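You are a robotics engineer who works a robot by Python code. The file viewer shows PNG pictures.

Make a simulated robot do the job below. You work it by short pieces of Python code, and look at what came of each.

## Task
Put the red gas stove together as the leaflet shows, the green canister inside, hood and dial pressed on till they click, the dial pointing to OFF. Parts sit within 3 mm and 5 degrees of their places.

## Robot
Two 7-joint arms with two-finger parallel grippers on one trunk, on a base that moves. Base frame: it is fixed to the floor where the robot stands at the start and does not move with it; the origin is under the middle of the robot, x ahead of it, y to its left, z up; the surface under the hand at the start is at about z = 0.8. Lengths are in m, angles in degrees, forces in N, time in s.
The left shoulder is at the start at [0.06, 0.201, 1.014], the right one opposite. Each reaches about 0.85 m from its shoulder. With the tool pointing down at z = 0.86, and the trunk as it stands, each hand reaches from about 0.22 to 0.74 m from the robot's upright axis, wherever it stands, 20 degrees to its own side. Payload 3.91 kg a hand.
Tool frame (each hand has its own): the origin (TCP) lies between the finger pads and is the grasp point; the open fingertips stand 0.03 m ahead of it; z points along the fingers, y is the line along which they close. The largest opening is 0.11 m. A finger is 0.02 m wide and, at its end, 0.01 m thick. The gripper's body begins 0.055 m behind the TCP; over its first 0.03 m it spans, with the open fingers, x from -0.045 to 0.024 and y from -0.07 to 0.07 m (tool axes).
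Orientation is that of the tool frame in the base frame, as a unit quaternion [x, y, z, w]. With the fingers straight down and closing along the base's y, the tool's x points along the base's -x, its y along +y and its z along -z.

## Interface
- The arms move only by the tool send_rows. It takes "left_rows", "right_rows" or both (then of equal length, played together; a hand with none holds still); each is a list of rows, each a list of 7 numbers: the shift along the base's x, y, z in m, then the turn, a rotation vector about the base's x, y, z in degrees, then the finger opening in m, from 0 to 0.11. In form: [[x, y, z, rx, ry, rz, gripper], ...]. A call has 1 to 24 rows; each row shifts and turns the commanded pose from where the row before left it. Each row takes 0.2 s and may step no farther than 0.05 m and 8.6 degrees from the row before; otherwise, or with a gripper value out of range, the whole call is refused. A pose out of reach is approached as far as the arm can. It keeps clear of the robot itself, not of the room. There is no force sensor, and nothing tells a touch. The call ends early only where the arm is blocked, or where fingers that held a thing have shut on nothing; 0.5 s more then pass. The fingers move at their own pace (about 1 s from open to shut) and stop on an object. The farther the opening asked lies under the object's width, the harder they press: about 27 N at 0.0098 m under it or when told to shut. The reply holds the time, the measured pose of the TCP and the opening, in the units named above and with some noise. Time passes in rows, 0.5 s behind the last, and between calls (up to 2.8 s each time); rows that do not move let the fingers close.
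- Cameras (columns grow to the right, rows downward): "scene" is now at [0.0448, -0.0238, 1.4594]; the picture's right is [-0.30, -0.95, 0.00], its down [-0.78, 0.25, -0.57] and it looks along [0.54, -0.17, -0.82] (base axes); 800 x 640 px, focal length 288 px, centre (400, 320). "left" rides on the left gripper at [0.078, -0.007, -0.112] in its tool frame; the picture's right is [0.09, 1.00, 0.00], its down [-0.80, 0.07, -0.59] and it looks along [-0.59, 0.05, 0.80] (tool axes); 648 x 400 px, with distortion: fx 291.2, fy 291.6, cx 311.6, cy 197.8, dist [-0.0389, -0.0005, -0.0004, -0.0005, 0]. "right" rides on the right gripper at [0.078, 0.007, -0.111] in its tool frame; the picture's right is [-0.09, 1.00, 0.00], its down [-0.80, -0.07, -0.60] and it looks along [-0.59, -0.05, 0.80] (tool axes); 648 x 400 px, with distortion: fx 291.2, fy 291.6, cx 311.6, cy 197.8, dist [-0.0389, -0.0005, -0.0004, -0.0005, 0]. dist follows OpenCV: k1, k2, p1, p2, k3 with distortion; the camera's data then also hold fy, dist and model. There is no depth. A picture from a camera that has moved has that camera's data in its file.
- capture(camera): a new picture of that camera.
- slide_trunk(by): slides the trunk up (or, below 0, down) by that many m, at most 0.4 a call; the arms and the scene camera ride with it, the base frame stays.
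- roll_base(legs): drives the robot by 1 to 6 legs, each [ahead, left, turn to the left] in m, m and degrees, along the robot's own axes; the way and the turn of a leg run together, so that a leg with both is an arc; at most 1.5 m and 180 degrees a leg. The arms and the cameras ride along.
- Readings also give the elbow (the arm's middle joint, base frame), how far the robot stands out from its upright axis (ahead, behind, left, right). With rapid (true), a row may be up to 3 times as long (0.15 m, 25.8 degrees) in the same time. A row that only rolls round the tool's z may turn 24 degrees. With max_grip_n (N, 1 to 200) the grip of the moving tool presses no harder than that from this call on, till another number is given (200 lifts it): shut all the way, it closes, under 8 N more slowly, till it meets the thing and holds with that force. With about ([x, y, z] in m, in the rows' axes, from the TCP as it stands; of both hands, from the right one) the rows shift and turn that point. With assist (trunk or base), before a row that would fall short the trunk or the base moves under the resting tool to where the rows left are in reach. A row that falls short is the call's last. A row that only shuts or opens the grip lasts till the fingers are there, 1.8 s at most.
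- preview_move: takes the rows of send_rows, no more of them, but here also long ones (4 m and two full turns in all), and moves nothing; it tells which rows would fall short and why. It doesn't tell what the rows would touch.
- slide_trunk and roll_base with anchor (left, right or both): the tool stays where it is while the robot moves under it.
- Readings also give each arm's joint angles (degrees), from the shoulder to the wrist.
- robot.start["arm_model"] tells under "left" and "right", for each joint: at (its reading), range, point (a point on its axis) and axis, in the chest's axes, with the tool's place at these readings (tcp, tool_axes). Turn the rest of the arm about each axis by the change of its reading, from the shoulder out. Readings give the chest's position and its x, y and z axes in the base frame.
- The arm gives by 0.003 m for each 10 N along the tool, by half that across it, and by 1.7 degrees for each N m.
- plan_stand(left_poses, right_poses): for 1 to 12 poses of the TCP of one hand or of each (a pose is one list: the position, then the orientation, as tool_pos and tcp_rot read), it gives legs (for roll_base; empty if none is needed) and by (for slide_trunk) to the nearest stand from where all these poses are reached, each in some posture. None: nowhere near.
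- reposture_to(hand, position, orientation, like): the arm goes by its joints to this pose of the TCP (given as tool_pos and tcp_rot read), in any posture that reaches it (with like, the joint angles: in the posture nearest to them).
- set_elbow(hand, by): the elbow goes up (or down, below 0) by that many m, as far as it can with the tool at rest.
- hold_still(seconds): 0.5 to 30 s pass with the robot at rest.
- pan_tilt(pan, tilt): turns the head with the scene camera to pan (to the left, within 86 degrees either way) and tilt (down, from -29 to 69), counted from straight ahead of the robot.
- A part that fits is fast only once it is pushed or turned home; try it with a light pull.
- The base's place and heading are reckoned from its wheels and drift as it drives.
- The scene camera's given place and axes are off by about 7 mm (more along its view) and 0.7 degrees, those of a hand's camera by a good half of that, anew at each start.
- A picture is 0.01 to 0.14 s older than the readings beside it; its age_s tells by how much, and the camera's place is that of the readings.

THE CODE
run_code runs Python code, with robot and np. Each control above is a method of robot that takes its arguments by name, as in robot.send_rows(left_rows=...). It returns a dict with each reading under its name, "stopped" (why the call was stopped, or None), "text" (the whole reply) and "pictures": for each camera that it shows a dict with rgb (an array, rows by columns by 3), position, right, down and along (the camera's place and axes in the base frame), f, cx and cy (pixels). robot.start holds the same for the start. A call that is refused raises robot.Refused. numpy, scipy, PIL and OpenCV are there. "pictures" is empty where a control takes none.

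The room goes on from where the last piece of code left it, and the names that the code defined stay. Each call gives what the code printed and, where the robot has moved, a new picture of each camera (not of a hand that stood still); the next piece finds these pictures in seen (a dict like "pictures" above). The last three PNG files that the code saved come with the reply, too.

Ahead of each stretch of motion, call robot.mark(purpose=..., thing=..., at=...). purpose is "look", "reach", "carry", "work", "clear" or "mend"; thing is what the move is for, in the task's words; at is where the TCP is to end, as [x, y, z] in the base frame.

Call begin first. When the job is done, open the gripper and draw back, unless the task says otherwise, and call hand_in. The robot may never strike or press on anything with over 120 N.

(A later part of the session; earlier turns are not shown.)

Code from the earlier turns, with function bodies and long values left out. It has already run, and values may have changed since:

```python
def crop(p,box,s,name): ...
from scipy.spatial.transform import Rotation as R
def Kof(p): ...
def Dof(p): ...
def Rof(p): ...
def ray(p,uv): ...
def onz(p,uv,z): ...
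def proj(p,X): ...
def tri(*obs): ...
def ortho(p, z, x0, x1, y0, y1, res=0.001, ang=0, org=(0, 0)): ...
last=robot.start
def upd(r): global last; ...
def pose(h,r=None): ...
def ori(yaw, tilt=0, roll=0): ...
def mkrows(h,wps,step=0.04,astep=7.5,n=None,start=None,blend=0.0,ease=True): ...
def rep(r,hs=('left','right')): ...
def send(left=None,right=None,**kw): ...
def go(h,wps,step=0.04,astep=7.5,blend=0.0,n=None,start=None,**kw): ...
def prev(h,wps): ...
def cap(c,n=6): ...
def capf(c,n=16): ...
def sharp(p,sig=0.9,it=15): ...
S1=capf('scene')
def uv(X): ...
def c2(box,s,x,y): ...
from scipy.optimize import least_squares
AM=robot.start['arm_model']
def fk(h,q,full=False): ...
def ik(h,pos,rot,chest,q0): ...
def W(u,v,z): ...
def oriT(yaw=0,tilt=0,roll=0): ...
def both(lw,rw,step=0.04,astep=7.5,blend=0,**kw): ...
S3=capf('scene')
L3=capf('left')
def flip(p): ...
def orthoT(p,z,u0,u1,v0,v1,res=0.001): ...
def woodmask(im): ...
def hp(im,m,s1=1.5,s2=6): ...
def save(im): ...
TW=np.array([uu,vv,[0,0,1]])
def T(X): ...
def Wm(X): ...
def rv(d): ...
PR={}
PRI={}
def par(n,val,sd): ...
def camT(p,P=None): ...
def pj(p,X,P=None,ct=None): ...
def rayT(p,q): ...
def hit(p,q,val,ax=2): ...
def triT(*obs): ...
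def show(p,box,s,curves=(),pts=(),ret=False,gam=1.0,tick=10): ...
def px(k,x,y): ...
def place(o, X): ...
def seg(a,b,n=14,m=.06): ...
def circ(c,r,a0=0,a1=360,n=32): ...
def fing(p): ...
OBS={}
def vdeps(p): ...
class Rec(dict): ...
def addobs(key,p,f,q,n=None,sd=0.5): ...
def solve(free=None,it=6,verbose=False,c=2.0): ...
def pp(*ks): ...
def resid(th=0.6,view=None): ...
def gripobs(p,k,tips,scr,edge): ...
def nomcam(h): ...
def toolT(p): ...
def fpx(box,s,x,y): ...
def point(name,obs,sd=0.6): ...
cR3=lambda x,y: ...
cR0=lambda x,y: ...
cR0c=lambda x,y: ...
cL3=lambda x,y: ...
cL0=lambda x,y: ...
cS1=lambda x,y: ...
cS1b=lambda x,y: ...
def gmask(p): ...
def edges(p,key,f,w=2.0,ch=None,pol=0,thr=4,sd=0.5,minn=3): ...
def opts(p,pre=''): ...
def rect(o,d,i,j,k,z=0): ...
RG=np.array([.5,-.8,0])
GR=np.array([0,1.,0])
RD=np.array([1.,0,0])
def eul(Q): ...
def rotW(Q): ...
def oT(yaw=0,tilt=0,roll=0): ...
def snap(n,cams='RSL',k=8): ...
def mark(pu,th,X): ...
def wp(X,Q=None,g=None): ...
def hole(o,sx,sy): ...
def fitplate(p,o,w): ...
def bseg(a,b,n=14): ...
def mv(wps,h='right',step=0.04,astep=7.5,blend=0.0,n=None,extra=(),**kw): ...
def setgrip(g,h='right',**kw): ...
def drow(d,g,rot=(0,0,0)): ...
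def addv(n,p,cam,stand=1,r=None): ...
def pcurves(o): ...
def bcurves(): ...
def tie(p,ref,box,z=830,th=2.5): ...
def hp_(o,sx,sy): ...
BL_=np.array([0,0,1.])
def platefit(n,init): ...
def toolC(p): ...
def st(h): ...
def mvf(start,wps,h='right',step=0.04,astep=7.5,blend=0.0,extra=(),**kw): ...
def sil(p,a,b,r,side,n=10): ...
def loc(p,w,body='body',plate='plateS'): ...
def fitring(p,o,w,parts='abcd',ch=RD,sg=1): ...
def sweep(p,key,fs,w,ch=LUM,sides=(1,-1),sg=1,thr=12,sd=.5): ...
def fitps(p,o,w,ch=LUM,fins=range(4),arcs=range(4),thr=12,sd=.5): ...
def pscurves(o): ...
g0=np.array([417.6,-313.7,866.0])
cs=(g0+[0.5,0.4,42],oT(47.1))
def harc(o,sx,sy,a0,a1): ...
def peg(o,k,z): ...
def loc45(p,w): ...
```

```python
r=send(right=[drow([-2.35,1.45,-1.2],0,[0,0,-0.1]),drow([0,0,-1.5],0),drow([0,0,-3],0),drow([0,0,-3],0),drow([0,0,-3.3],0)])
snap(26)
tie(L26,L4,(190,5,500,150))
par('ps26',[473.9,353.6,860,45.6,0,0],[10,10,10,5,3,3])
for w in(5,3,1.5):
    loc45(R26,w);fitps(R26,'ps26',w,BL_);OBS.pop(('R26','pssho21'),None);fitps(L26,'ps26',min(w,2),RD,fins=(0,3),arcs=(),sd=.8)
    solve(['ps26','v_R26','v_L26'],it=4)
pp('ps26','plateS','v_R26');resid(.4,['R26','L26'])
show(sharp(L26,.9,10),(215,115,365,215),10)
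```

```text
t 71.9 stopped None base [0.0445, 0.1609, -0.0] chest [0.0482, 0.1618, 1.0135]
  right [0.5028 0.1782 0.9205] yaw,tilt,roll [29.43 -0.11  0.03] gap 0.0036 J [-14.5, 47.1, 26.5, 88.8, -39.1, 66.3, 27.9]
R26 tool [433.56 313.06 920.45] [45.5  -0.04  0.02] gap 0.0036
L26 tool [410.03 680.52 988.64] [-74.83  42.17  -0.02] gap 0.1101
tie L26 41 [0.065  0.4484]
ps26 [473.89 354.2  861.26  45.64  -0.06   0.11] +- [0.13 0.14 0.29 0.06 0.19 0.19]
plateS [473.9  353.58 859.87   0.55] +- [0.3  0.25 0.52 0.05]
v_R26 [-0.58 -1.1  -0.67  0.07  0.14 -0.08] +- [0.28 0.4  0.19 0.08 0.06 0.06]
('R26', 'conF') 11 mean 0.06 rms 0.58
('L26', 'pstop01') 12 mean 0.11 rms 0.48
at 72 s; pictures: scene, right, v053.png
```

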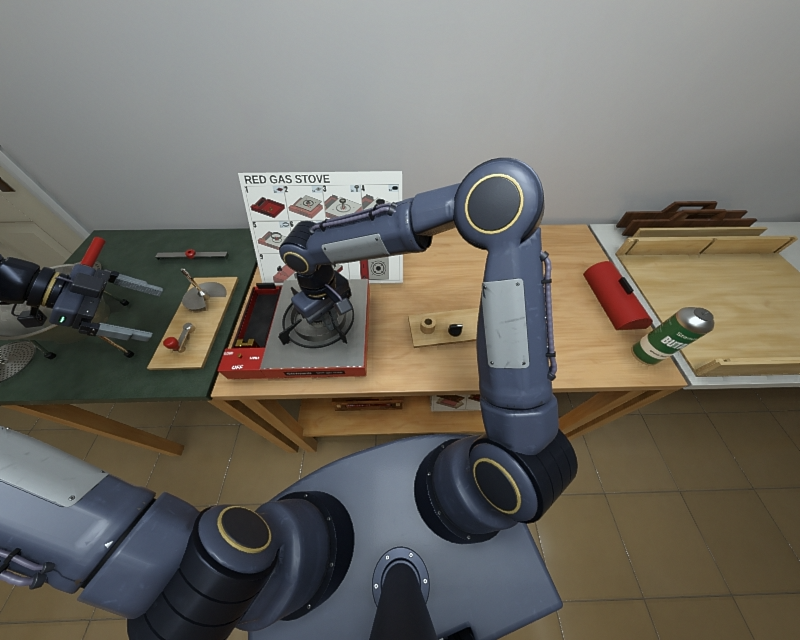

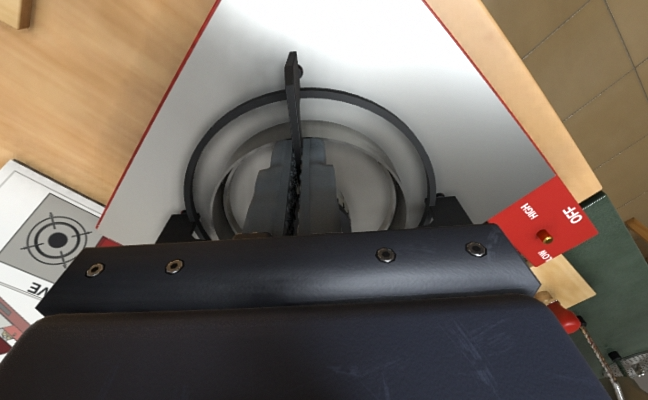

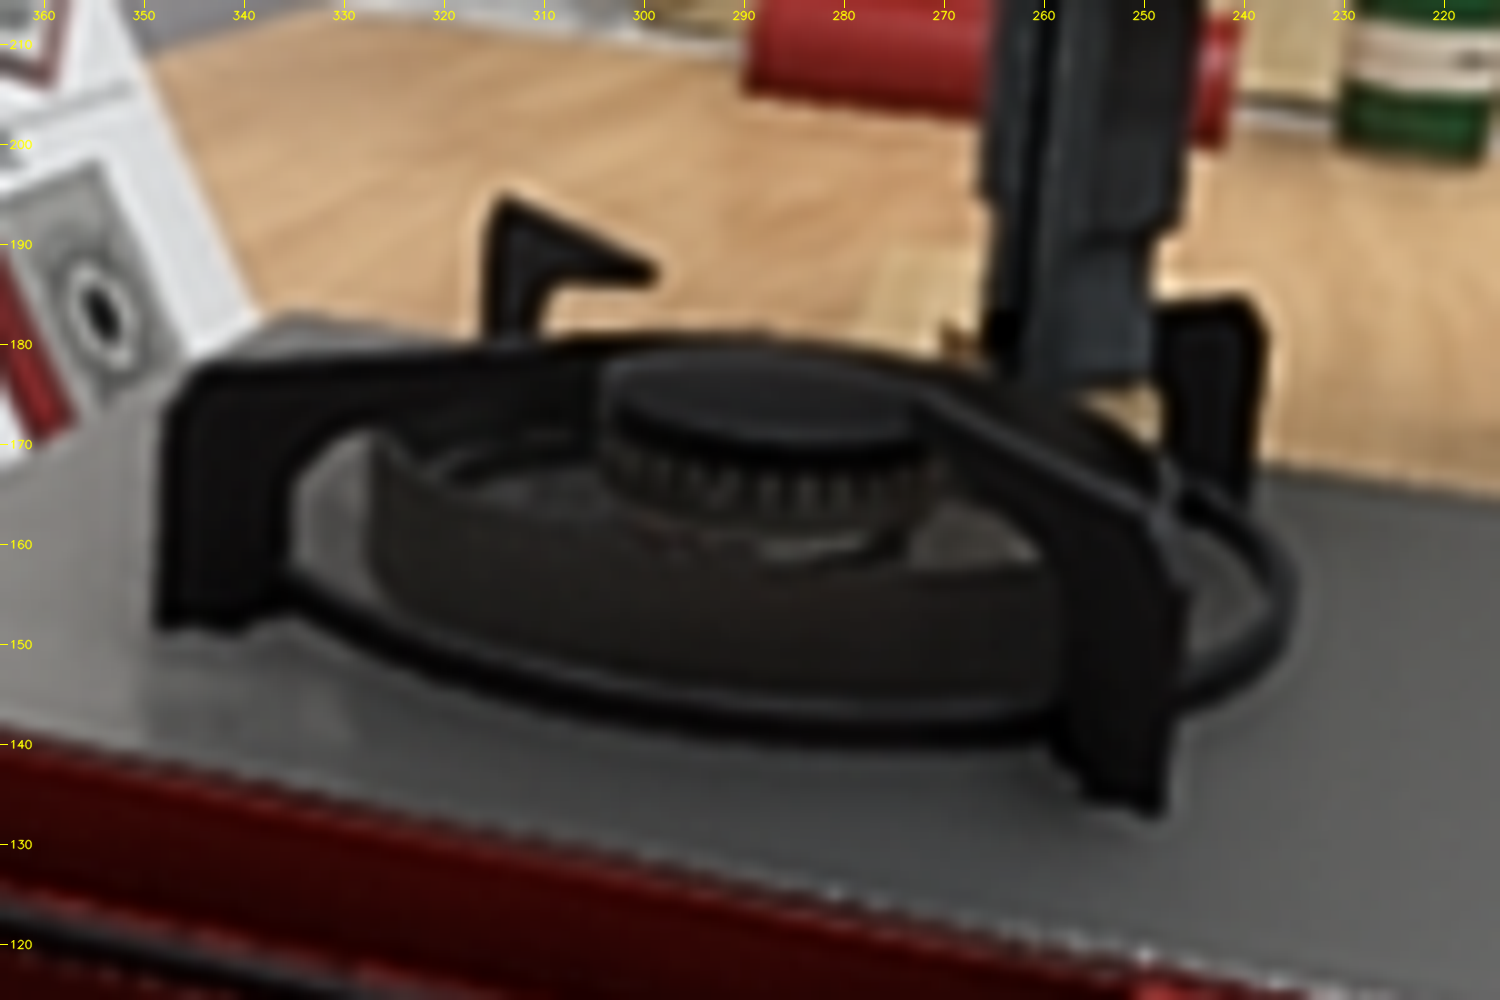

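```python
show(R11,(430,0,610,230),5,gam=.7)
show(sharp(L3,.9,12),(225,0,365,240),5.5,gam=.65)
show(S26,(575,250,725,375),10,gam=.8)
```

```text
at 72 s; pictures: v054.png, v055.png, v056.png
```

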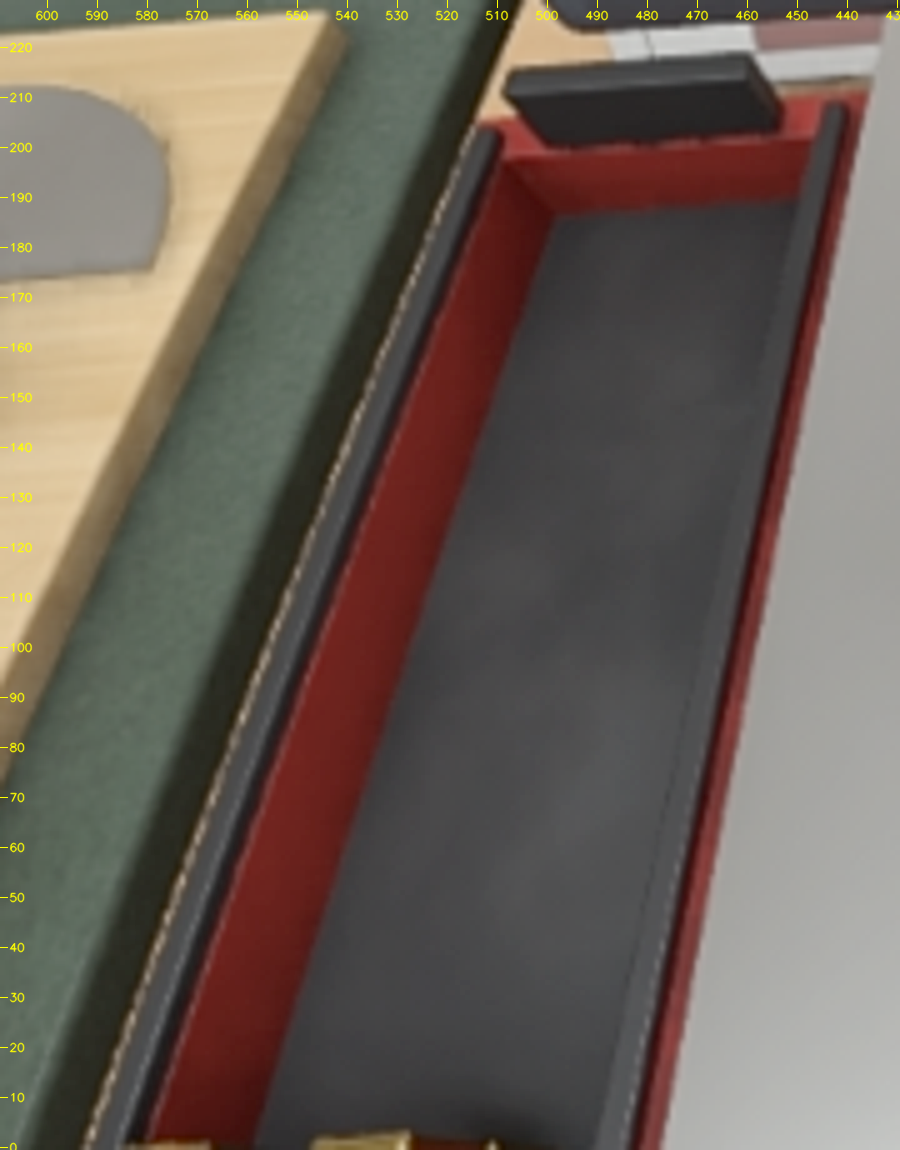

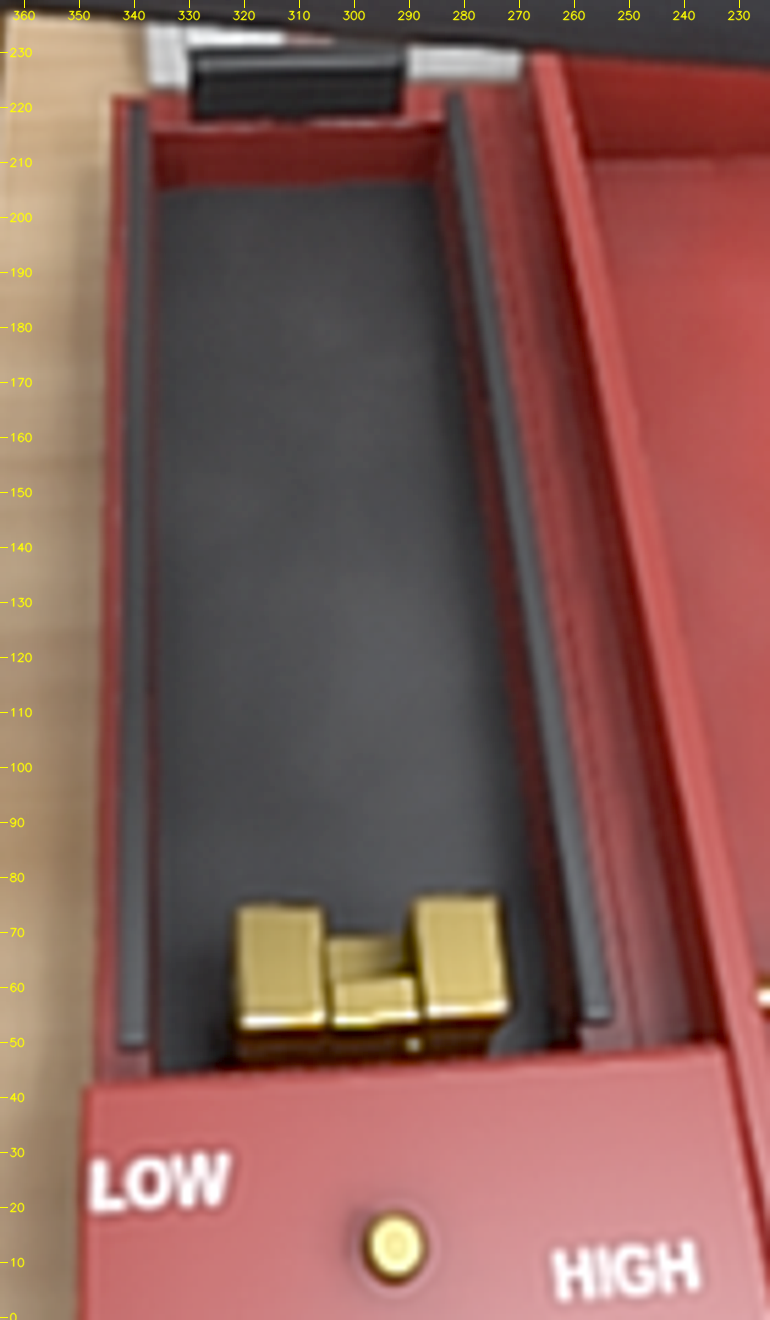

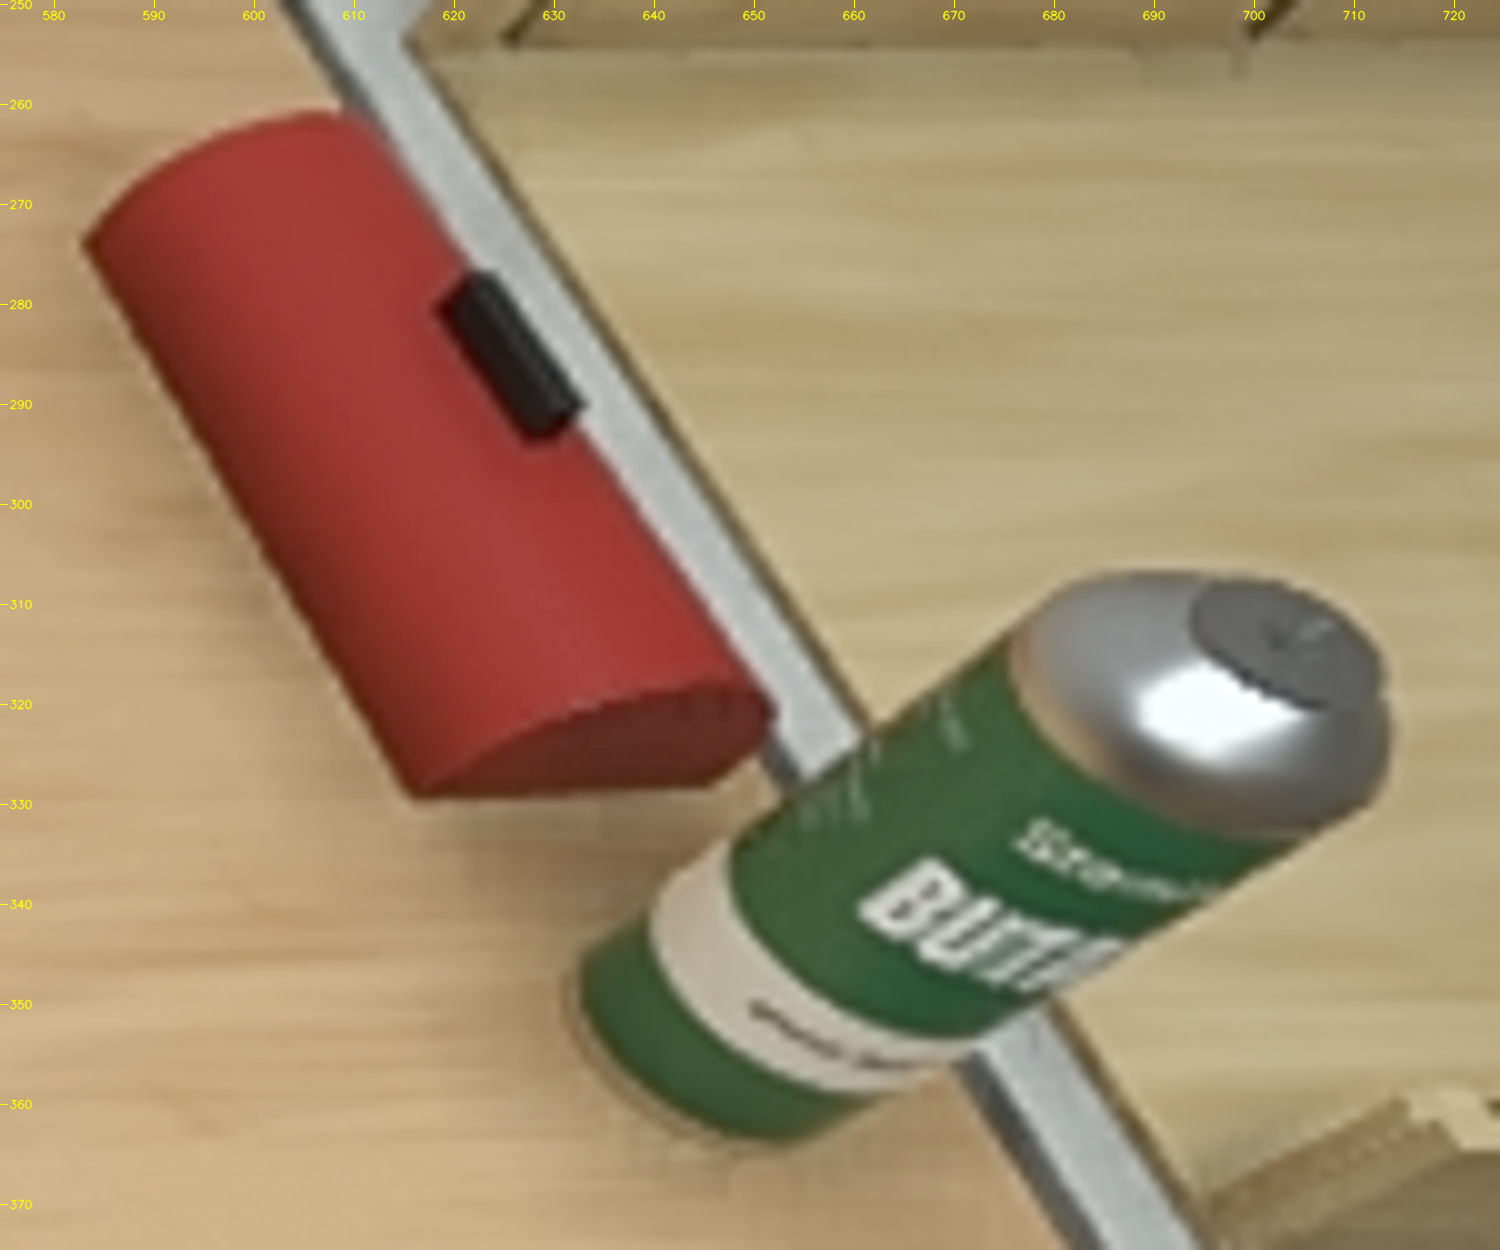

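```python
def tob(X,o='body'): b=PR[o];return (np.array(X)-[b[0],b[1],0])@rv([0,0,b[3]])
def tb(n,*obs): X,e=triT(*obs);print(n,X,'body',np.round(tob(X),1),np.round(np.abs(e).max(),1));return X
tb('floor BL',px(54,553,216),px(55,157,190),px(17,432,171))
tb('floor BR',px(55,432,181),px(14,388,420))
tb('wall in BL',px(54,503,161),px(55,150,131),px(17,393,107))
tb('wall in BR',px(55,445,124),px(14,388,345))
tb('stop top L',px(54,505,80),px(55,190,60),px(14,208,362))
tb('stop top R',px(54,750,63),px(55,404,54),px(14,347,284))
tb('stop bot L',px(54,553,147),px(55,193,120),px(14,222,436),px(17,430,101))
tb('stop bot R',px(54,782,131),px(55,401,116),px(14,359,348))
tb('railL back',px(54,487,130),px(55,138,101),px(14,172,447))
tb('railR back',px(54,836,103),px(55,455,93),px(14,378,316))
tb('railL front',px(55,132,1045),px(14,1090,690))
tb('outer BL',px(55,111,97),px(14,129,474))
tb('brassL back-out',px(55,237,908),px(14,1040,530),px(3,62,502))
tb('brassL front-out',px(55,240,1025),px(14,1134,548),px(3,34,545))
tb('brassR back-out',px(55,497,898),px(14,1082,436),px(3,145,521))
tb('brassR front-out',px(55,509,1008),px(14,1160,449),px(3,117,567))
tb('stem top',px(55,394,1244),px(14,1303,509),px(4,273,722),cL0(205,383),(R25,(545.5,231)))
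print('slot', [np.round(tob(hit(*px(55,*q),z)),1) for q,z in(((323,908),858),((413,899),858),((372,979),858),((370,938),842))])
par('can',[395,-478,799.7],20);par('canD',[33,150,178,17,188],10)
def fitcan(p,w,sd=.5):
    c=camT(p)[0]-PR['can'];a=np.degrees(np.arctan2(c[1],c[0]))
    for s in(1,-1):
        for j,(z0,z1) in enumerate(((8,30),(62,140))):
            edges(p,'canS%d%d'%(s,j),sil(p,lambda P,z=z0:P['can']+[0,0,z],lambda P,z=z1:P['can']+[0,0,z],lambda P:P['canD'][0],s),w,RD,thr=12,sd=sd)
    edges(p,'canG',lambda P:circ(P['can']+[0,0,P['canD'][1]],P['canD'][0],a-70,a+70,14),w,RD,thr=8,sd=sd)
print(triT(px(56,1278,640),cS1b(1218,490)),triT(px(56,1322,624),cS1b(1247,470)),triT(px(56,1287,645),cS1b(1224,492)))
PRI['can'][1][2]=.5
tie(S26,S4,(140,170,700,400))
for w in(4,3,2,1.5):
    for p in(S26,S1,S3,L25):fitcan(p,w)
    solve(['can','canD','v_S26'],it=4)
pp('can','canD')
def onaxis(p,q,c):
    o,d=rayT(p,q);t=((c[:2]-o[:2])@d[:2])/(d[:2]@d[:2]);return o+d*t-c
for q in(px(56,1287,645),cS1b(1224,492),px(56,1322,624),cS1b(1247,470)):print(onaxis(*q,PR['can']))
c=PR['can'];show(S1,(560,295,650,375),13,[circ(c+[0,0,z],r_) for r_,z in((PR['canD'][0],0),(PR['canD'][0],PR['canD'][1]),(17,176))],opts(S1,'can'))
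```

```text
floor BL [593.5 556.2 816.7] body [122.  202.7 816.7] 0.4
floor BR [594.  489.8 816.3] body [122.  136.3 816.3] 0.2
wall in BL [594.6 556.5 836.9] body [123.1 203.  836.9] 0.4
wall in BR [594.9 488.4 836. ] body [122.9 134.9 836. ] 0.0
stop top L [599.3 547.4 855.8] body [127.8 193.9 855.8] 0.7
stop top R [600.  498.5 855.2] body [128.1 145.  855.2] 0.5
stop bot L [596.4 546.7 837.7] body [124.8 193.2 837.7] 0.6
stop bot R [596.4 498.  838.1] body [124.5 144.5 838.1] 0.5
railL back [599.4 559.2 841.3] body [127.9 205.7 841.3] 0.1
railR back [599.9 485.8 841.6] body [127.9 132.3 841.6] 0.2
railL front [401.5 557.3 842.4] body [-70.  205.4 842.4] 0.1
outer BL [605.1 565.8 836.9] body [133.7 212.2 836.9] 0.1
brassL back-out [416.2 540.5 860.5] body [-55.4 188.4 860.5] 0.2
brassL front-out [399.8 539.8 860.1] body [-71.8 187.9 860.1] 1.3
brassR back-out [416.  501.6 861.2] body [-55.9 149.6 861.2] 0.6
brassR front-out [400.5 501.1 860.7] body [-71.4 149.2 860.7] 0.5
stem top [370.2 521.2 866.7] body [-101.5  169.5  866.7] 1.4
slot [array([-55.3, 175.5, 858. ]), array([-54.7, 161.6, 858. ]), array([-65.8, 168.8, 858. ]), array([-56. , 167.5, 842. ])]
(array([ 389.6, -469.8,  981.7]), [array([0. , 0.2]), array([-0. , -0.2])]) (array([ 392. , -476.6,  986.1]), [array([-0. , -0.5]), array([0. , 0.5])]) (array([ 388.7, -471.3,  981.6]), [array([0., 0.]), array([-0., -0.])])
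tie S26 110 [ 0.0787 -0.0212]
can [ 394.65 -480.71  799.69] +- [0.41 0.72 0.5 ]
canD [ 31.83 146.97 178.    17.   188.  ] +- [ 0.12  0.84 10.   10.   10.  ]
[ -0.6012  -0.3205 174.7962]
[  0.5289   0.3827 172.6702]
[ -0.9607  -0.5116 182.6272]
[  0.6841   0.4953 183.4265]
at 72 s; pictures: v057.png
```

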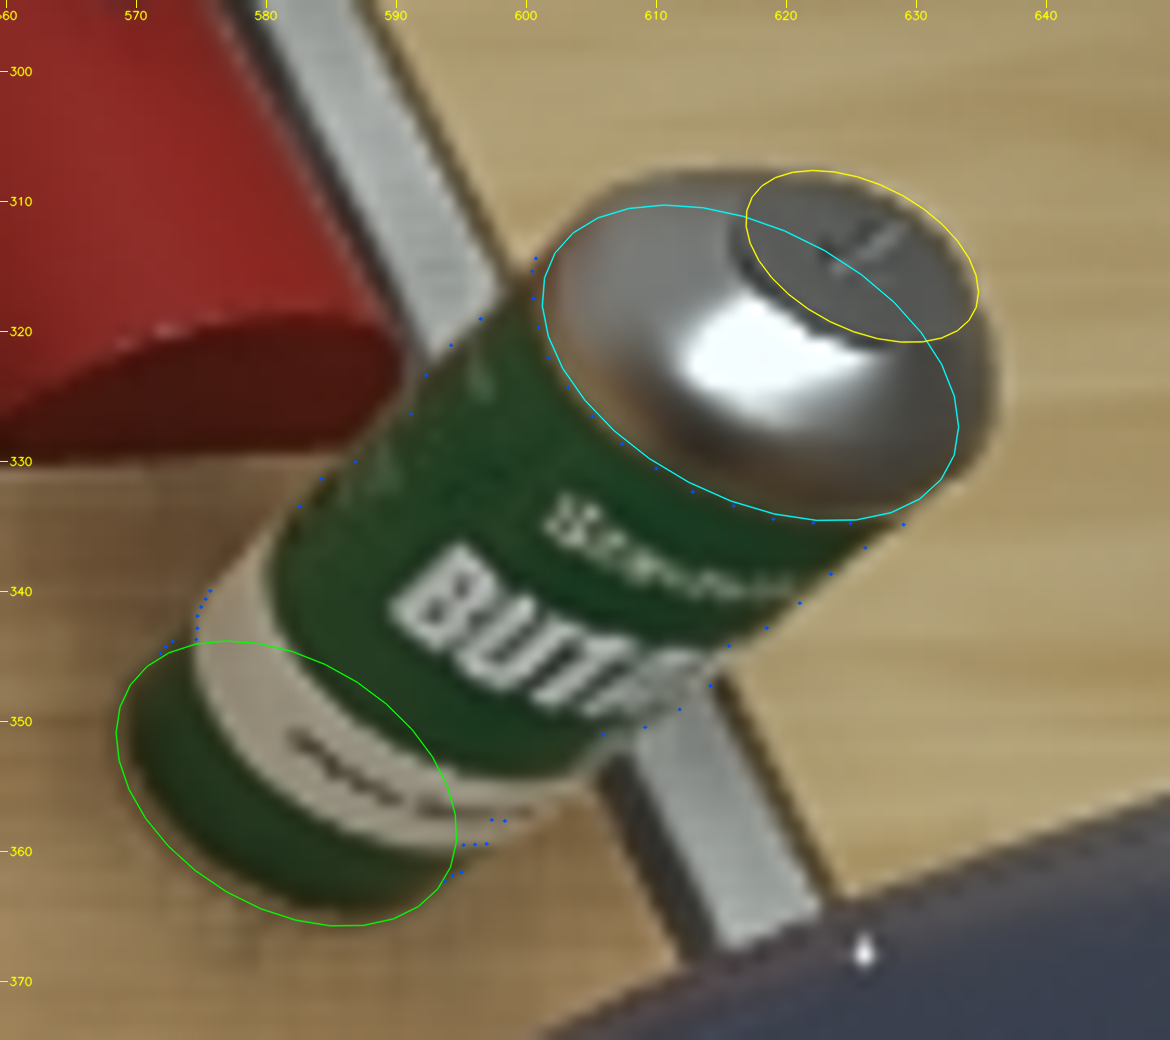

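```python
def track(rows,h='right',q0=None,start=None,every=2):
    q=np.array(q0 if q0 is not None else last[h+'_joint angles'],float);ch=np.array(last['chest position']);p,o=start or pose(h)
    for i,rw in enumerate(rows):
        p=p+rw[:3];o=R.from_rotvec(rw[3:6],degrees=True)*o;q,e=ik(h,p,o,ch,q)
        if i%every==0 or i==len(rows)-1:
            Q=TW@o.as_matrix();print(i,np.round(T(p)),np.round(q),round(e,2),'elbow',np.round(T(fk(h,q,True)[2][3]+ch)),'canbot',np.round(T(p)+Q@canb))
    return q,(p,o)
HD=-25;LEAN=15
Qg=oT(180+HD,-(90-LEAN));cg=PR['can']+[0,0,100];tg=cg-Qg[:,2]*22.5;canb=Qg.T@(PR['can']-tg);print(tg,canb)
pre=tg-Qg[:,2]*75
cs=(Wm([432.5,312.5,920]),rotW(oT(45.5,0.3)))
w1=[wp([432.5,312.5,965]),wp([425,200,990]),wp(pre+[0,70,70],Qg),wp(pre)]
rows=mkrows('right',w1,start=cs,blend=.6);q,s=track(rows,start=cs)
Qp=oT(0.46,LEAN);bot=place(PR['body'],[120.5,169,0])[0];bot[2]=848.5;tp=bot-Qp@canb;print(tp)
w2=[wp(tg),wp(tg+[0,0,90]),wp([470,330,990],Qp),wp([tp[0],470,968]),wp([tp[0],tp[1],935]),wp(tp+[0,0,30]),wp(tp)]
rows2=mkrows('right',w2,start=s,blend=.5);q,s=track(rows2,q0=q,start=s)
prev('right',w1+w2)
```

```text
[ 374.9563 -471.5273  905.5162] [-96.5926   0.      48.3819]
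0 [433. 312. 939.] [-15.  46.  27.  88. -38.  69.  27.] 0.0 elbow [ 345.   34. 1257.] canbot [500. 382. 891.]
2 [429. 262. 976.] [-10.  36.  29.  93. -35.  71.  23.] 0.0 elbow [ 319.  -13. 1282.] canbot [497. 331. 928.]
4 [422. 188. 990.] [ -2.  25.  30. 102. -33.  71.  14.] 0.0 elbow [ 281.  -63. 1303.] canbot [488. 258. 940.]
6 [409. 122. 991.] [  1.  19.  29. 110. -38.  75.   4.] 0.0 elbow [ 249.  -84. 1314.] canbot [464. 194. 931.]
8 [396.  56. 991.] [  4.  11.  28. 119. -45.  76.  -7.] 0.0 elbow [ 209. -103. 1324.] canbot [439. 126. 921.]
10 [382. -10. 992.] [  7.   2.  26. 129. -54.  73. -18.] 0.0 elbow [ 159. -117. 1331.] canbot [416.  54. 911.]
12 [369. -76. 992.] [ 11.  -8.  20. 139. -66.  66. -30.] 0.0 elbow [  98. -123. 1331.] canbot [394. -22. 902.]
14 [ 356. -142.  993.] [ 17. -19.   9. 148. -85.  54. -40.] 0.0 elbow [  34. -114. 1325.] canbot [ 375. -100.  895.]
16 [ 342. -208.  994.] [  49.  -26.    6.  152. -135.   26.  -25.] 0.27 elbow [  19.  -32. 1337.] canbot [ 358. -180.  890.]
18 [ 329. -274.  994.] [   6.  -38.  -53.  148. -164.   29.  -43.] 0.0 elbow [ -64. -134. 1272.] canbot [ 344. -261.  888.]
20 [ 316. -340.  995.] [  -7.  -61.  -69.  136. -164.   14.  -80.] 0.0 elbow [-142. -175. 1158.] canbot [ 333. -342.  888.]
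22 [ 309. -400.  966.] [ -14.  -70.  -78.  123. -164.    3.  -98.] 0.0 elbow [-150. -202. 1098.] canbot [ 329. -409.  860.]
24 [ 309. -441.  925.] [ -20.  -74.  -84.  115. -164.   -1. -105.] 0.0 elbow [-141. -225. 1060.] canbot [ 329. -450.  819.]
[486.4252 521.6133 870.2333]
0 [ 327. -449.  920.] [ -24.  -74.  -85.  113. -164.    1. -105.] 0.0 elbow [-128. -241. 1053.] canbot [ 346. -458.  814.]
2 [ 375. -472.  929.] [ -33.  -71.  -86.  106. -162.    3. -103.] 0.0 elbow [ -86. -277. 1058.] canbot [ 395. -481.  823.]
4 [ 376. -459.  994.] [ -28.  -59.  -81.  110. -155.    4.  -97.] 0.0 elbow [ -81. -260. 1128.] canbot [ 397. -466.  888.]
6 [ 385. -387.  995.] [ -28.  -59.  -73.  126. -149.   29.  -86.] 0.0 elbow [ -81. -259. 1128.] canbot [ 409. -379.  890.]
8 [ 394. -314.  994.] [ -35.  -55.  -67.  137. -141.   54.  -68.] 0.0 elbow [ -43. -278. 1143.] canbot [ 425. -293.  893.]
10 [ 402. -242.  994.] [ -50.  -44.  -64.  143. -127.   76.  -46.] 0.0 elbow [  39. -291. 1182.] canbot [ 442. -208.  899.]
12 [ 411. -169.  993.] [ -71.  -30.  -68.  141. -107.   87.  -21.] 0.0 elbow [ 130. -263. 1235.] canbot [ 461. -127.  907.]
14 [420. -96. 993.] [-101.  -22.  -85.  135.  -89.   91.   -1.] 0.0 elbow [ 199. -216. 1266.] canbot [481. -50. 917.]
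16 [428. -23. 992.] [-129.  -29.  -99.  126.  -79.  100.   17.] 0.0 elbow [ 274. -192. 1248.] canbot [501.  24. 927.]
18 [437.  50. 992.] [-129.  -37.  -90.  122.  -75.   99.   30.] 20.62 elbow [ 302. -203. 1215.] canbot [520.  94. 938.]
20 [445. 123. 991.] [-129.  -34.  -90.  119.  -68.   84.   41.] 41.3 elbow [ 292. -199. 1228.] canbot [538. 160. 948.]
22 [454. 196. 991.] [-129.  -35.  -90.  119.  -66.   70.   54.] 60.54 elbow [ 295. -200. 1224.] canbot [553. 222. 957.]
24 [463. 269. 990.] [-129.  -40.  -90.  120.  -69.   58.   68.] 80.02 elbow [ 313. -207. 1201.] canbot [567. 282. 964.]
26 [472. 343. 988.] [-129.  -52.  -90.  121.  -79.   49.   81.] 114.79 elbow [ 347. -216. 1141.] canbot [577. 344. 966.]
28 [481. 420. 976.] [-129.  -80.  -90.  121. -104.   51.   82.] 151.36 elbow [ 388. -202.  981.] canbot [586. 421. 954.]
30 [486. 493. 953.] [-129.  -84.  -96.  120. -110.   41.   82.] 199.17 elbow [ 388. -196.  958.] canbot [592. 494. 931.]
32 [486. 522. 890.] [-129.  -84. -104.  119. -114.   36.   83.] 222.74 elbow [ 388. -196.  958.] canbot [592. 522. 868.]
33 [486. 522. 870.] [-129.  -84. -106.  119. -115.   35.   84.] 223.8 elbow [ 388. -196.  958.] canbot [592. 522. 849.]
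right hand would fall short: row 7, 8, 9, 10, 11 (row 7: joint 1, 6 at its end (1 is at the shoulder); short by 0.341 m and 68.0 degrees; another posture of the arm reaches the last pose; with assist the robot looks for a place from which the rows are in reach)
at 72 s; pictures: scene
```

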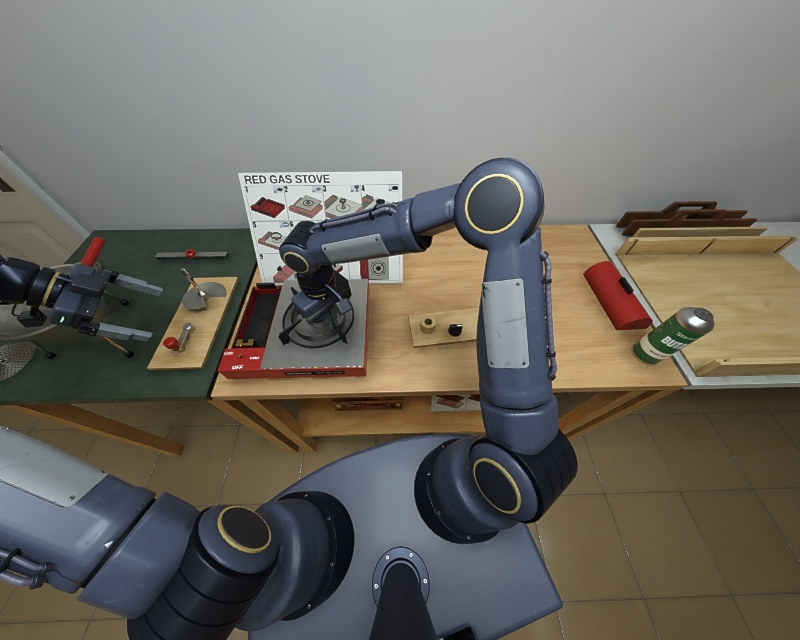

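```python
CH=np.array([0.0485,0.1603,1.0137])
def ik3(X,Q,j3,q0):
    rg=np.array(AM['right']['range']);q0=np.clip(np.array(q0,float),rg[:,0]+.1,rg[:,1]-.1);pos=Wm(X);rot=rotW(Q)
    def f(q):
        p,r=fk('right',q);return np.r_[(p+CH-pos)*1000,(r*rot.inv()).as_rotvec(degrees=True)*3,(q[2]-j3)*.05]
    s=least_squares(f,q0,bounds=(rg[:,0],rg[:,1]));return s.x,np.abs(s.fun[:6]).max()
for hd in(10,0,-15,-30):
    Q=oT(180+hd,-75);t_=cg-Q[:,2]*22.5
    for j3 in(-25,0,25):
        out=[ik3(X,Q,j3,[70,30,j3,90,110,70,60]) for X in(t_-Q[:,2]*70,t_,t_+[0,0,90])]
        print(hd,j3,[(np.round(q),round(e,1)) for q,e in out])
```

```text
10 -25 [(array([ 93.,  42., -25.,  73.,  90., 101.,  45.]), np.float64(0.0)), (array([ 85.,  43., -25.,  75.,  93.,  94.,  44.]), np.float64(0.0)), (array([ 84.,  32., -25.,  75.,  90.,  95.,  53.]), np.float64(0.0))]
10 0 [(array([107.,  40.,  -0.,  73.,  77.,  91.,  46.]), np.float64(0.0)), (array([99., 41., -0., 75., 80., 83., 45.]), np.float64(0.0)), (array([100.,  30.,   0.,  75.,  79.,  86.,  54.]), np.float64(0.0))]
10 25 [(array([121.,  42.,  25.,  73.,  63.,  81.,  49.]), np.float64(0.0)), (array([114.,  43.,  25.,  75.,  66.,  73.,  48.]), np.float64(0.0)), (array([115.,  32.,  25.,  75.,  67.,  77.,  57.]), np.float64(0.0))]
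0 -25 [(array([ 91.,  36., -25.,  87.,  94.,  94.,  40.]), np.float64(0.0)), (array([ 83.,  39., -25.,  85.,  99.,  87.,  41.]), np.float64(0.0)), (array([ 82.,  27., -25.,  86.,  94.,  86.,  51.]), np.float64(0.0))]
0 0 [(array([108.,  34.,  -0.,  87.,  84.,  83.,  40.]), np.float64(0.0)), (array([99., 36., -0., 85., 88., 76., 40.]), np.float64(0.0)), (array([100.,  25.,  -0.,  86.,  85.,  77.,  51.]), np.float64(0.0))]
0 25 [(array([124.,  36.,  25.,  87.,  73.,  73.,  42.]), np.float64(0.0)), (array([115.,  39.,  25.,  85.,  77.,  65.,  42.]), np.float64(0.0)), (array([117.,  27.,  25.,  86.,  76.,  69.,  52.]), np.float64(0.0))]
-15 -25 [(array([ 87.,  29., -25., 104., 105.,  84.,  33.]), np.float64(0.0)), (array([ 79.,  33., -25.,  99., 112.,  77.,  35.]), np.float64(0.0)), (array([ 78.,  20., -25.,  99., 104.,  72.,  46.]), np.float64(0.0))]
-15 0 [(array([106.,  27.,  -0., 104.,  99.,  74.,  31.]), np.float64(0.0)), (array([ 97.,  31.,  -0.,  99., 105.,  67.,  31.]), np.float64(0.0)), (array([97., 18., -0., 99., 99., 65., 44.]), np.float64(0.0))]
-15 25 [(array([125.,  29.,  25., 104.,  92.,  64.,  30.]), np.float64(0.0)), (array([115.,  33.,  25.,  99.,  97.,  56.,  29.]), np.float64(0.0)), (array([117.,  20.,  25.,  99.,  94.,  57.,  43.]), np.float64(0.0))]
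-30 -25 [(array([ 80.,  23., -25., 119., 123.,  74.,  25.]), np.float64(0.0)), (array([ 72.,  29., -25., 109., 130.,  68.,  27.]), np.float64(0.0)), (array([ 71.,  14., -25., 110., 120.,  58.,  37.]), np.float64(0.0))]
-30 0 [(array([101.,  21.,  -0., 119., 120.,  67.,  20.]), np.float64(0.0)), (array([ 92.,  27.,  -0., 109., 126.,  60.,  20.]), np.float64(0.0)), (array([ 92.,  13.,  -0., 110., 119.,  53.,  34.]), np.float64(0.0))]
-30 25 [(array([122.,  23.,  25., 119., 118.,  59.,  15.]), np.float64(0.0)), (array([112.,  29.,  25., 109., 124.,  52.,  13.]), np.float64(0.0)), (array([114.,  14.,  25., 110., 117.,  48.,  30.]), np.float64(0.0))]
at 72 s; pictures: none, as the robot has not moved
```

```python
HD=-10
Qg=oT(180+HD,-75);tg=cg-Qg[:,2]*22.5;pre=tg-Qg[:,2]*72;canb=Qg.T@(PR['can']-tg)
def fkT(q): p,o=fk('right',q);return T(p+CH),TW@o.as_matrix()
def jpath(qa,qb,n=8): return [fkT(qa+(qb-qa)*t) for t in np.linspace(0,1,n+1)[1:]]
def handpts(X,Q,g=45):
    L=[[x,y*(g+8),z,8] for x in(-5,5) for y in(1,-1) for z in(25,0,-30)]+[[x,y,z,5] for x in(-45,24) for y in(-75,0,75) for z in(-58,-125)]+[[85,7,-115,32],[0,0,-160,48],[0,0,-205,62]]
    L=np.array(L,float);return L[:,:3]@Q.T+X,L[:,3]
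def dcan(pts,rad):
    d=np.maximum(np.linalg.norm(pts[:,:2]-PR['can'][:2],axis=1)-32,0);dz=np.maximum(pts[:,2]-984,0);return (np.hypot(d,dz)-rad).min()
qa,_=ik3([432.5,312.5,968],oT(45.5,.3),27,last['right_joint angles'])
pre2=pre+[0,0,10]
qb,e=ik3(pre2,Qg,-12,[95,30,-15,98,98,84,35]);print(qa,qb,e)
path=jpath(qa,qb,12)
for X,Q in path:
    pts,rad=handpts(X,Q);print(np.round(X),np.round(Q[:,2],2),'can',round(dcan(pts,rad)),'low',round((pts[:,2]-rad).min()))
w1=[wp([432.5,312.5,968])]+[wp(X,Q,0.09) for X,Q in jpath(qa,qb,8)]
qc,e=ik3(tg+[0,0,85],Qg,-12,qb);Xh=np.array([tp[0]-15,400,985]);qd,e2=ik3(Xh,Qp,15,[-30,55,15,65,-30,65,70]);print(qc,qd,e,e2)
for X,Q in jpath(qc,qd,12):
    ax=Q@Qg.T@[0,0,1];b=X+Q@canb;print(np.round(X),np.round(Q[:,2],2),'bottom',np.round(b),'top',np.round(b+184*ax))
w2=[wp(tg),wp(tg+[0,0,85])]+[wp(X,Q) for X,Q in jpath(qc,qd,8)]+[wp([tp[0],475,965]),wp([tp[0],tp[1],935]),wp(tp)]
prev('right',w1+w2)
```

```text
[-16.1231  43.4553  27.      85.2719 -35.6979  72.1923  25.5743] [ 98.3028  28.034  -12.      99.1337  96.1765  81.5671  35.9064] 3.3306690738754696e-13
[450. 254. 944.] [-0.2   0.04 -0.98] can 624 low 903
[460. 200. 926.] [-0.37  0.14 -0.92] can 559 low 882
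[467. 151. 915.] [-0.47  0.31 -0.82] can 494 low 869
[474. 105. 908.] [-0.48  0.51 -0.71] can 424 low 864
[484.  56. 905.] [-0.39  0.7  -0.6 ] can 336 low 864
[494.   2. 902.] [-0.2   0.84 -0.5 ] can 247 low 867
[501. -62. 901.] [ 0.05  0.91 -0.42] can 158 low 869
[ 500. -135.  901.] [ 0.34  0.87 -0.36] can 76 low 869
[ 484. -218.  902.] [ 0.61  0.73 -0.32] can 24 low 872
[ 448. -306.  906.] [ 0.82  0.49 -0.3 ] can 12 low 874
[ 389. -391.  916.] [ 0.94  0.18 -0.28] can -2 low 882
[ 305. -465.  934.] [ 0.95 -0.17 -0.26] can 45 low 901
[ 89.1712  21.5871 -12.      95.155   97.2805  72.3656  46.2154] [-32.4328  52.383   15.      68.7788 -41.8772  71.3766  73.4067] 9.2148511043888e-12 1.1102230246251565e-13
[ 455. -398.  964.] [ 0.93  0.16 -0.32] bottom [ 469. -390.  858.] top [ 482. -397. 1041.]
[ 514. -308.  946.] [ 0.81  0.46 -0.37] bottom [ 517. -297.  839.] top [ 544. -299. 1021.]
[ 549. -216.  933.] [ 0.6   0.68 -0.43] bottom [ 544. -208.  825.] top [ 578. -195. 1006.]
[ 566. -129.  924.] [ 0.35  0.8  -0.49] bottom [ 556. -130.  817.] top [589. -94. 994.]
[569. -49. 918.] [ 0.09  0.81 -0.57] bottom [561. -64. 812.] top [580.  -3. 984.]
[565.  22. 915.] [-0.12  0.74 -0.67] bottom [565.  -6. 810.] top [559.  77. 975.]
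[556.  86. 914.] [-0.26  0.59 -0.76] bottom [573.  47. 815.] top [532. 143. 966.]
[547. 146. 917.] [-0.31  0.41 -0.86] bottom [584. 101. 826.] top [503. 200. 958.]
[537. 205. 925.] [-0.26  0.23 -0.94] bottom [596. 162. 846.] top [475. 251. 952.]
[523. 266. 938.] [-0.13  0.09 -0.99] bottom [604. 232. 875.] top [450. 299. 950.]
[503. 332. 958.] [ 0.05  0.01 -1.  ] bottom [600. 313. 915.] top [424. 348. 954.]
[471. 400. 985.] [ 0.26  0.   -0.97] bottom [577. 401. 963.] top [393. 399. 963.]
every row is in reach
at 72 s; pictures: scene
```

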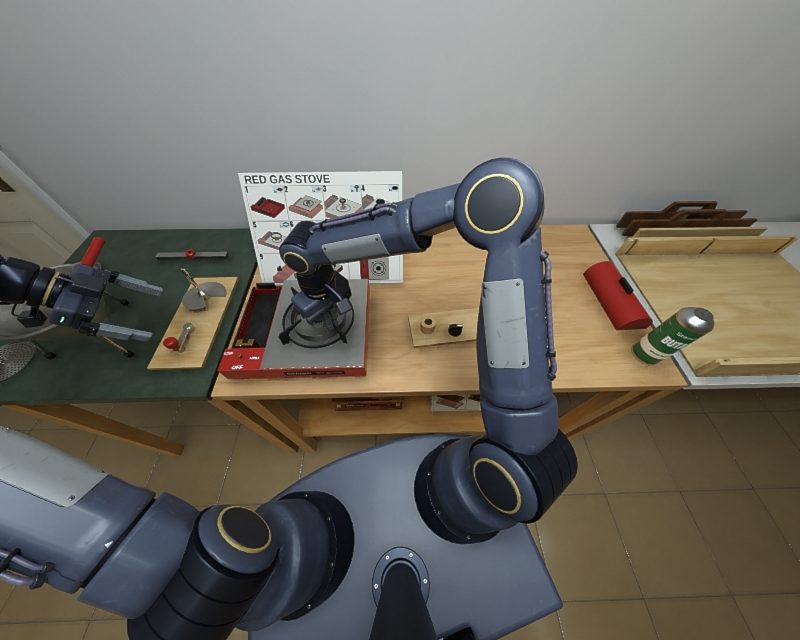

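```python
pa=jpath(qa,qb,8);off=[0,5,20,40,65,85,80,0];zs=np.linspace(968,pre2[2],9)[1:]
pa=[(np.array([X[0]-o_,X[1],z]),Q) for (X,Q),o_,z in zip(pa,off,zs)]
cs=(np.array([433,312.5,920.5]),oT(45.5,0.3))
w1=[wp([433,312.5,968],None,0.03)]+[wp(X,Q,0.095) for X,Q in pa]
rows=mkrows('right',w1,start=(Wm(cs[0]),rotW(cs[1])),blend=.5,step=0.045,astep=8.2)
X,Q=cs;mn=1e9
for rw in rows:
    X=X+T(rw[:3]);Q=TW@R.from_rotvec(rw[3:6],degrees=True).as_matrix()@TW.T@Q;pts,rad=handpts(X,Q,48);mn=min(mn,dcan(pts,rad))
print(len(rows),mn,X)
t=prev('right',w1+w2)
if mn>30 and 'every row' in t:
    mark('clear','pan support',[433,312.5,968])
    r=send(right=[drow([0,0,-1],0),drow([0,0,0],0.022)])
    mark('reach','green canister',tg)
    r=send(right=rows)
    snap(27)
    show(sharp(L27,.9,10),(215,115,365,215),10)
```

```text
32 8.327804982740822 [ 304.7601 -464.8616  934.1512]
every row is in reach
at 72 s; pictures: scene
```

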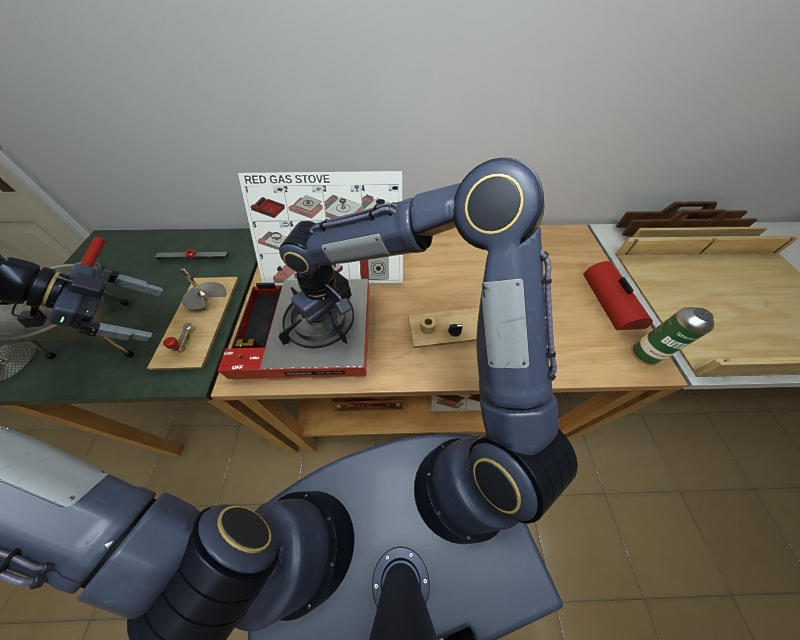

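```python
pa=jpath(qa,qb,8);off=[0,5,20,45,75,110,112,8]
pa=[(np.array([X[0]-o_,X[1],z]),Q) for (X,Q),o_,z in zip(pa,off,zs)]
w1=[wp([433,312.5,968],None,0.03)]+[wp(X,Q,0.095) for X,Q in pa]
rows=mkrows('right',w1,start=(Wm(cs[0]),rotW(cs[1])),blend=.5,step=0.047,astep=8.4)
X,Q=cs;mn=1e9
for rw in rows:
    X=X+T(rw[:3]);Q=TW@R.from_rotvec(rw[3:6],degrees=True).as_matrix()@TW.T@Q;pts,rad=handpts(X,Q,48);mn=min(mn,dcan(pts,rad))
print(len(rows),mn,X);Xpre=X
t=prev('right',w1+w2)
if mn>25 and 'every row' in t:
    mark('clear','pan support',[433,312.5,968])
    r=send(right=[drow([0,0,-1],0),drow([0,0,0],0.022)])
    mark('reach','green canister',tg)
    r=send(right=rows)
    snap(27)
    show(sharp(L27,.9,10),(215,115,365,215),10)
```

```text
31 25.448276666060423 [ 296.7601 -464.8616  934.1512]
every row is in reach
t 72.8 stopped None base [0.0445, 0.1609, -0.0] chest [0.048, 0.1618, 1.0135]
  right [0.503  0.1803 0.9195] yaw,tilt,roll [29.43 -0.11  0.03] gap 0.0214 J [-14.5, 47.2, 26.4, 88.8, -39.1, 66.2, 28.0]
t 80.6 stopped None base [0.0445, 0.1609, -0.0] chest [0.0481, 0.1604, 1.0134]
  right [ 0.1562 -0.5313  0.9315] yaw,tilt,roll [153.68 -74.99   0.05] gap 0.0945 J [102.9, 28.3, -7.4, 99.0, 94.4, 80.7, 35.3]
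R27 tool [ 297.46 -467.23  930.18] [169.71 -74.91  -0.22] gap 0.0945
L27 tool [411.02 678.94 989.6 ] [-74.73  42.16  -0.08] gap 0.1101
at 81 s; pictures: scene, right, v058.png
```

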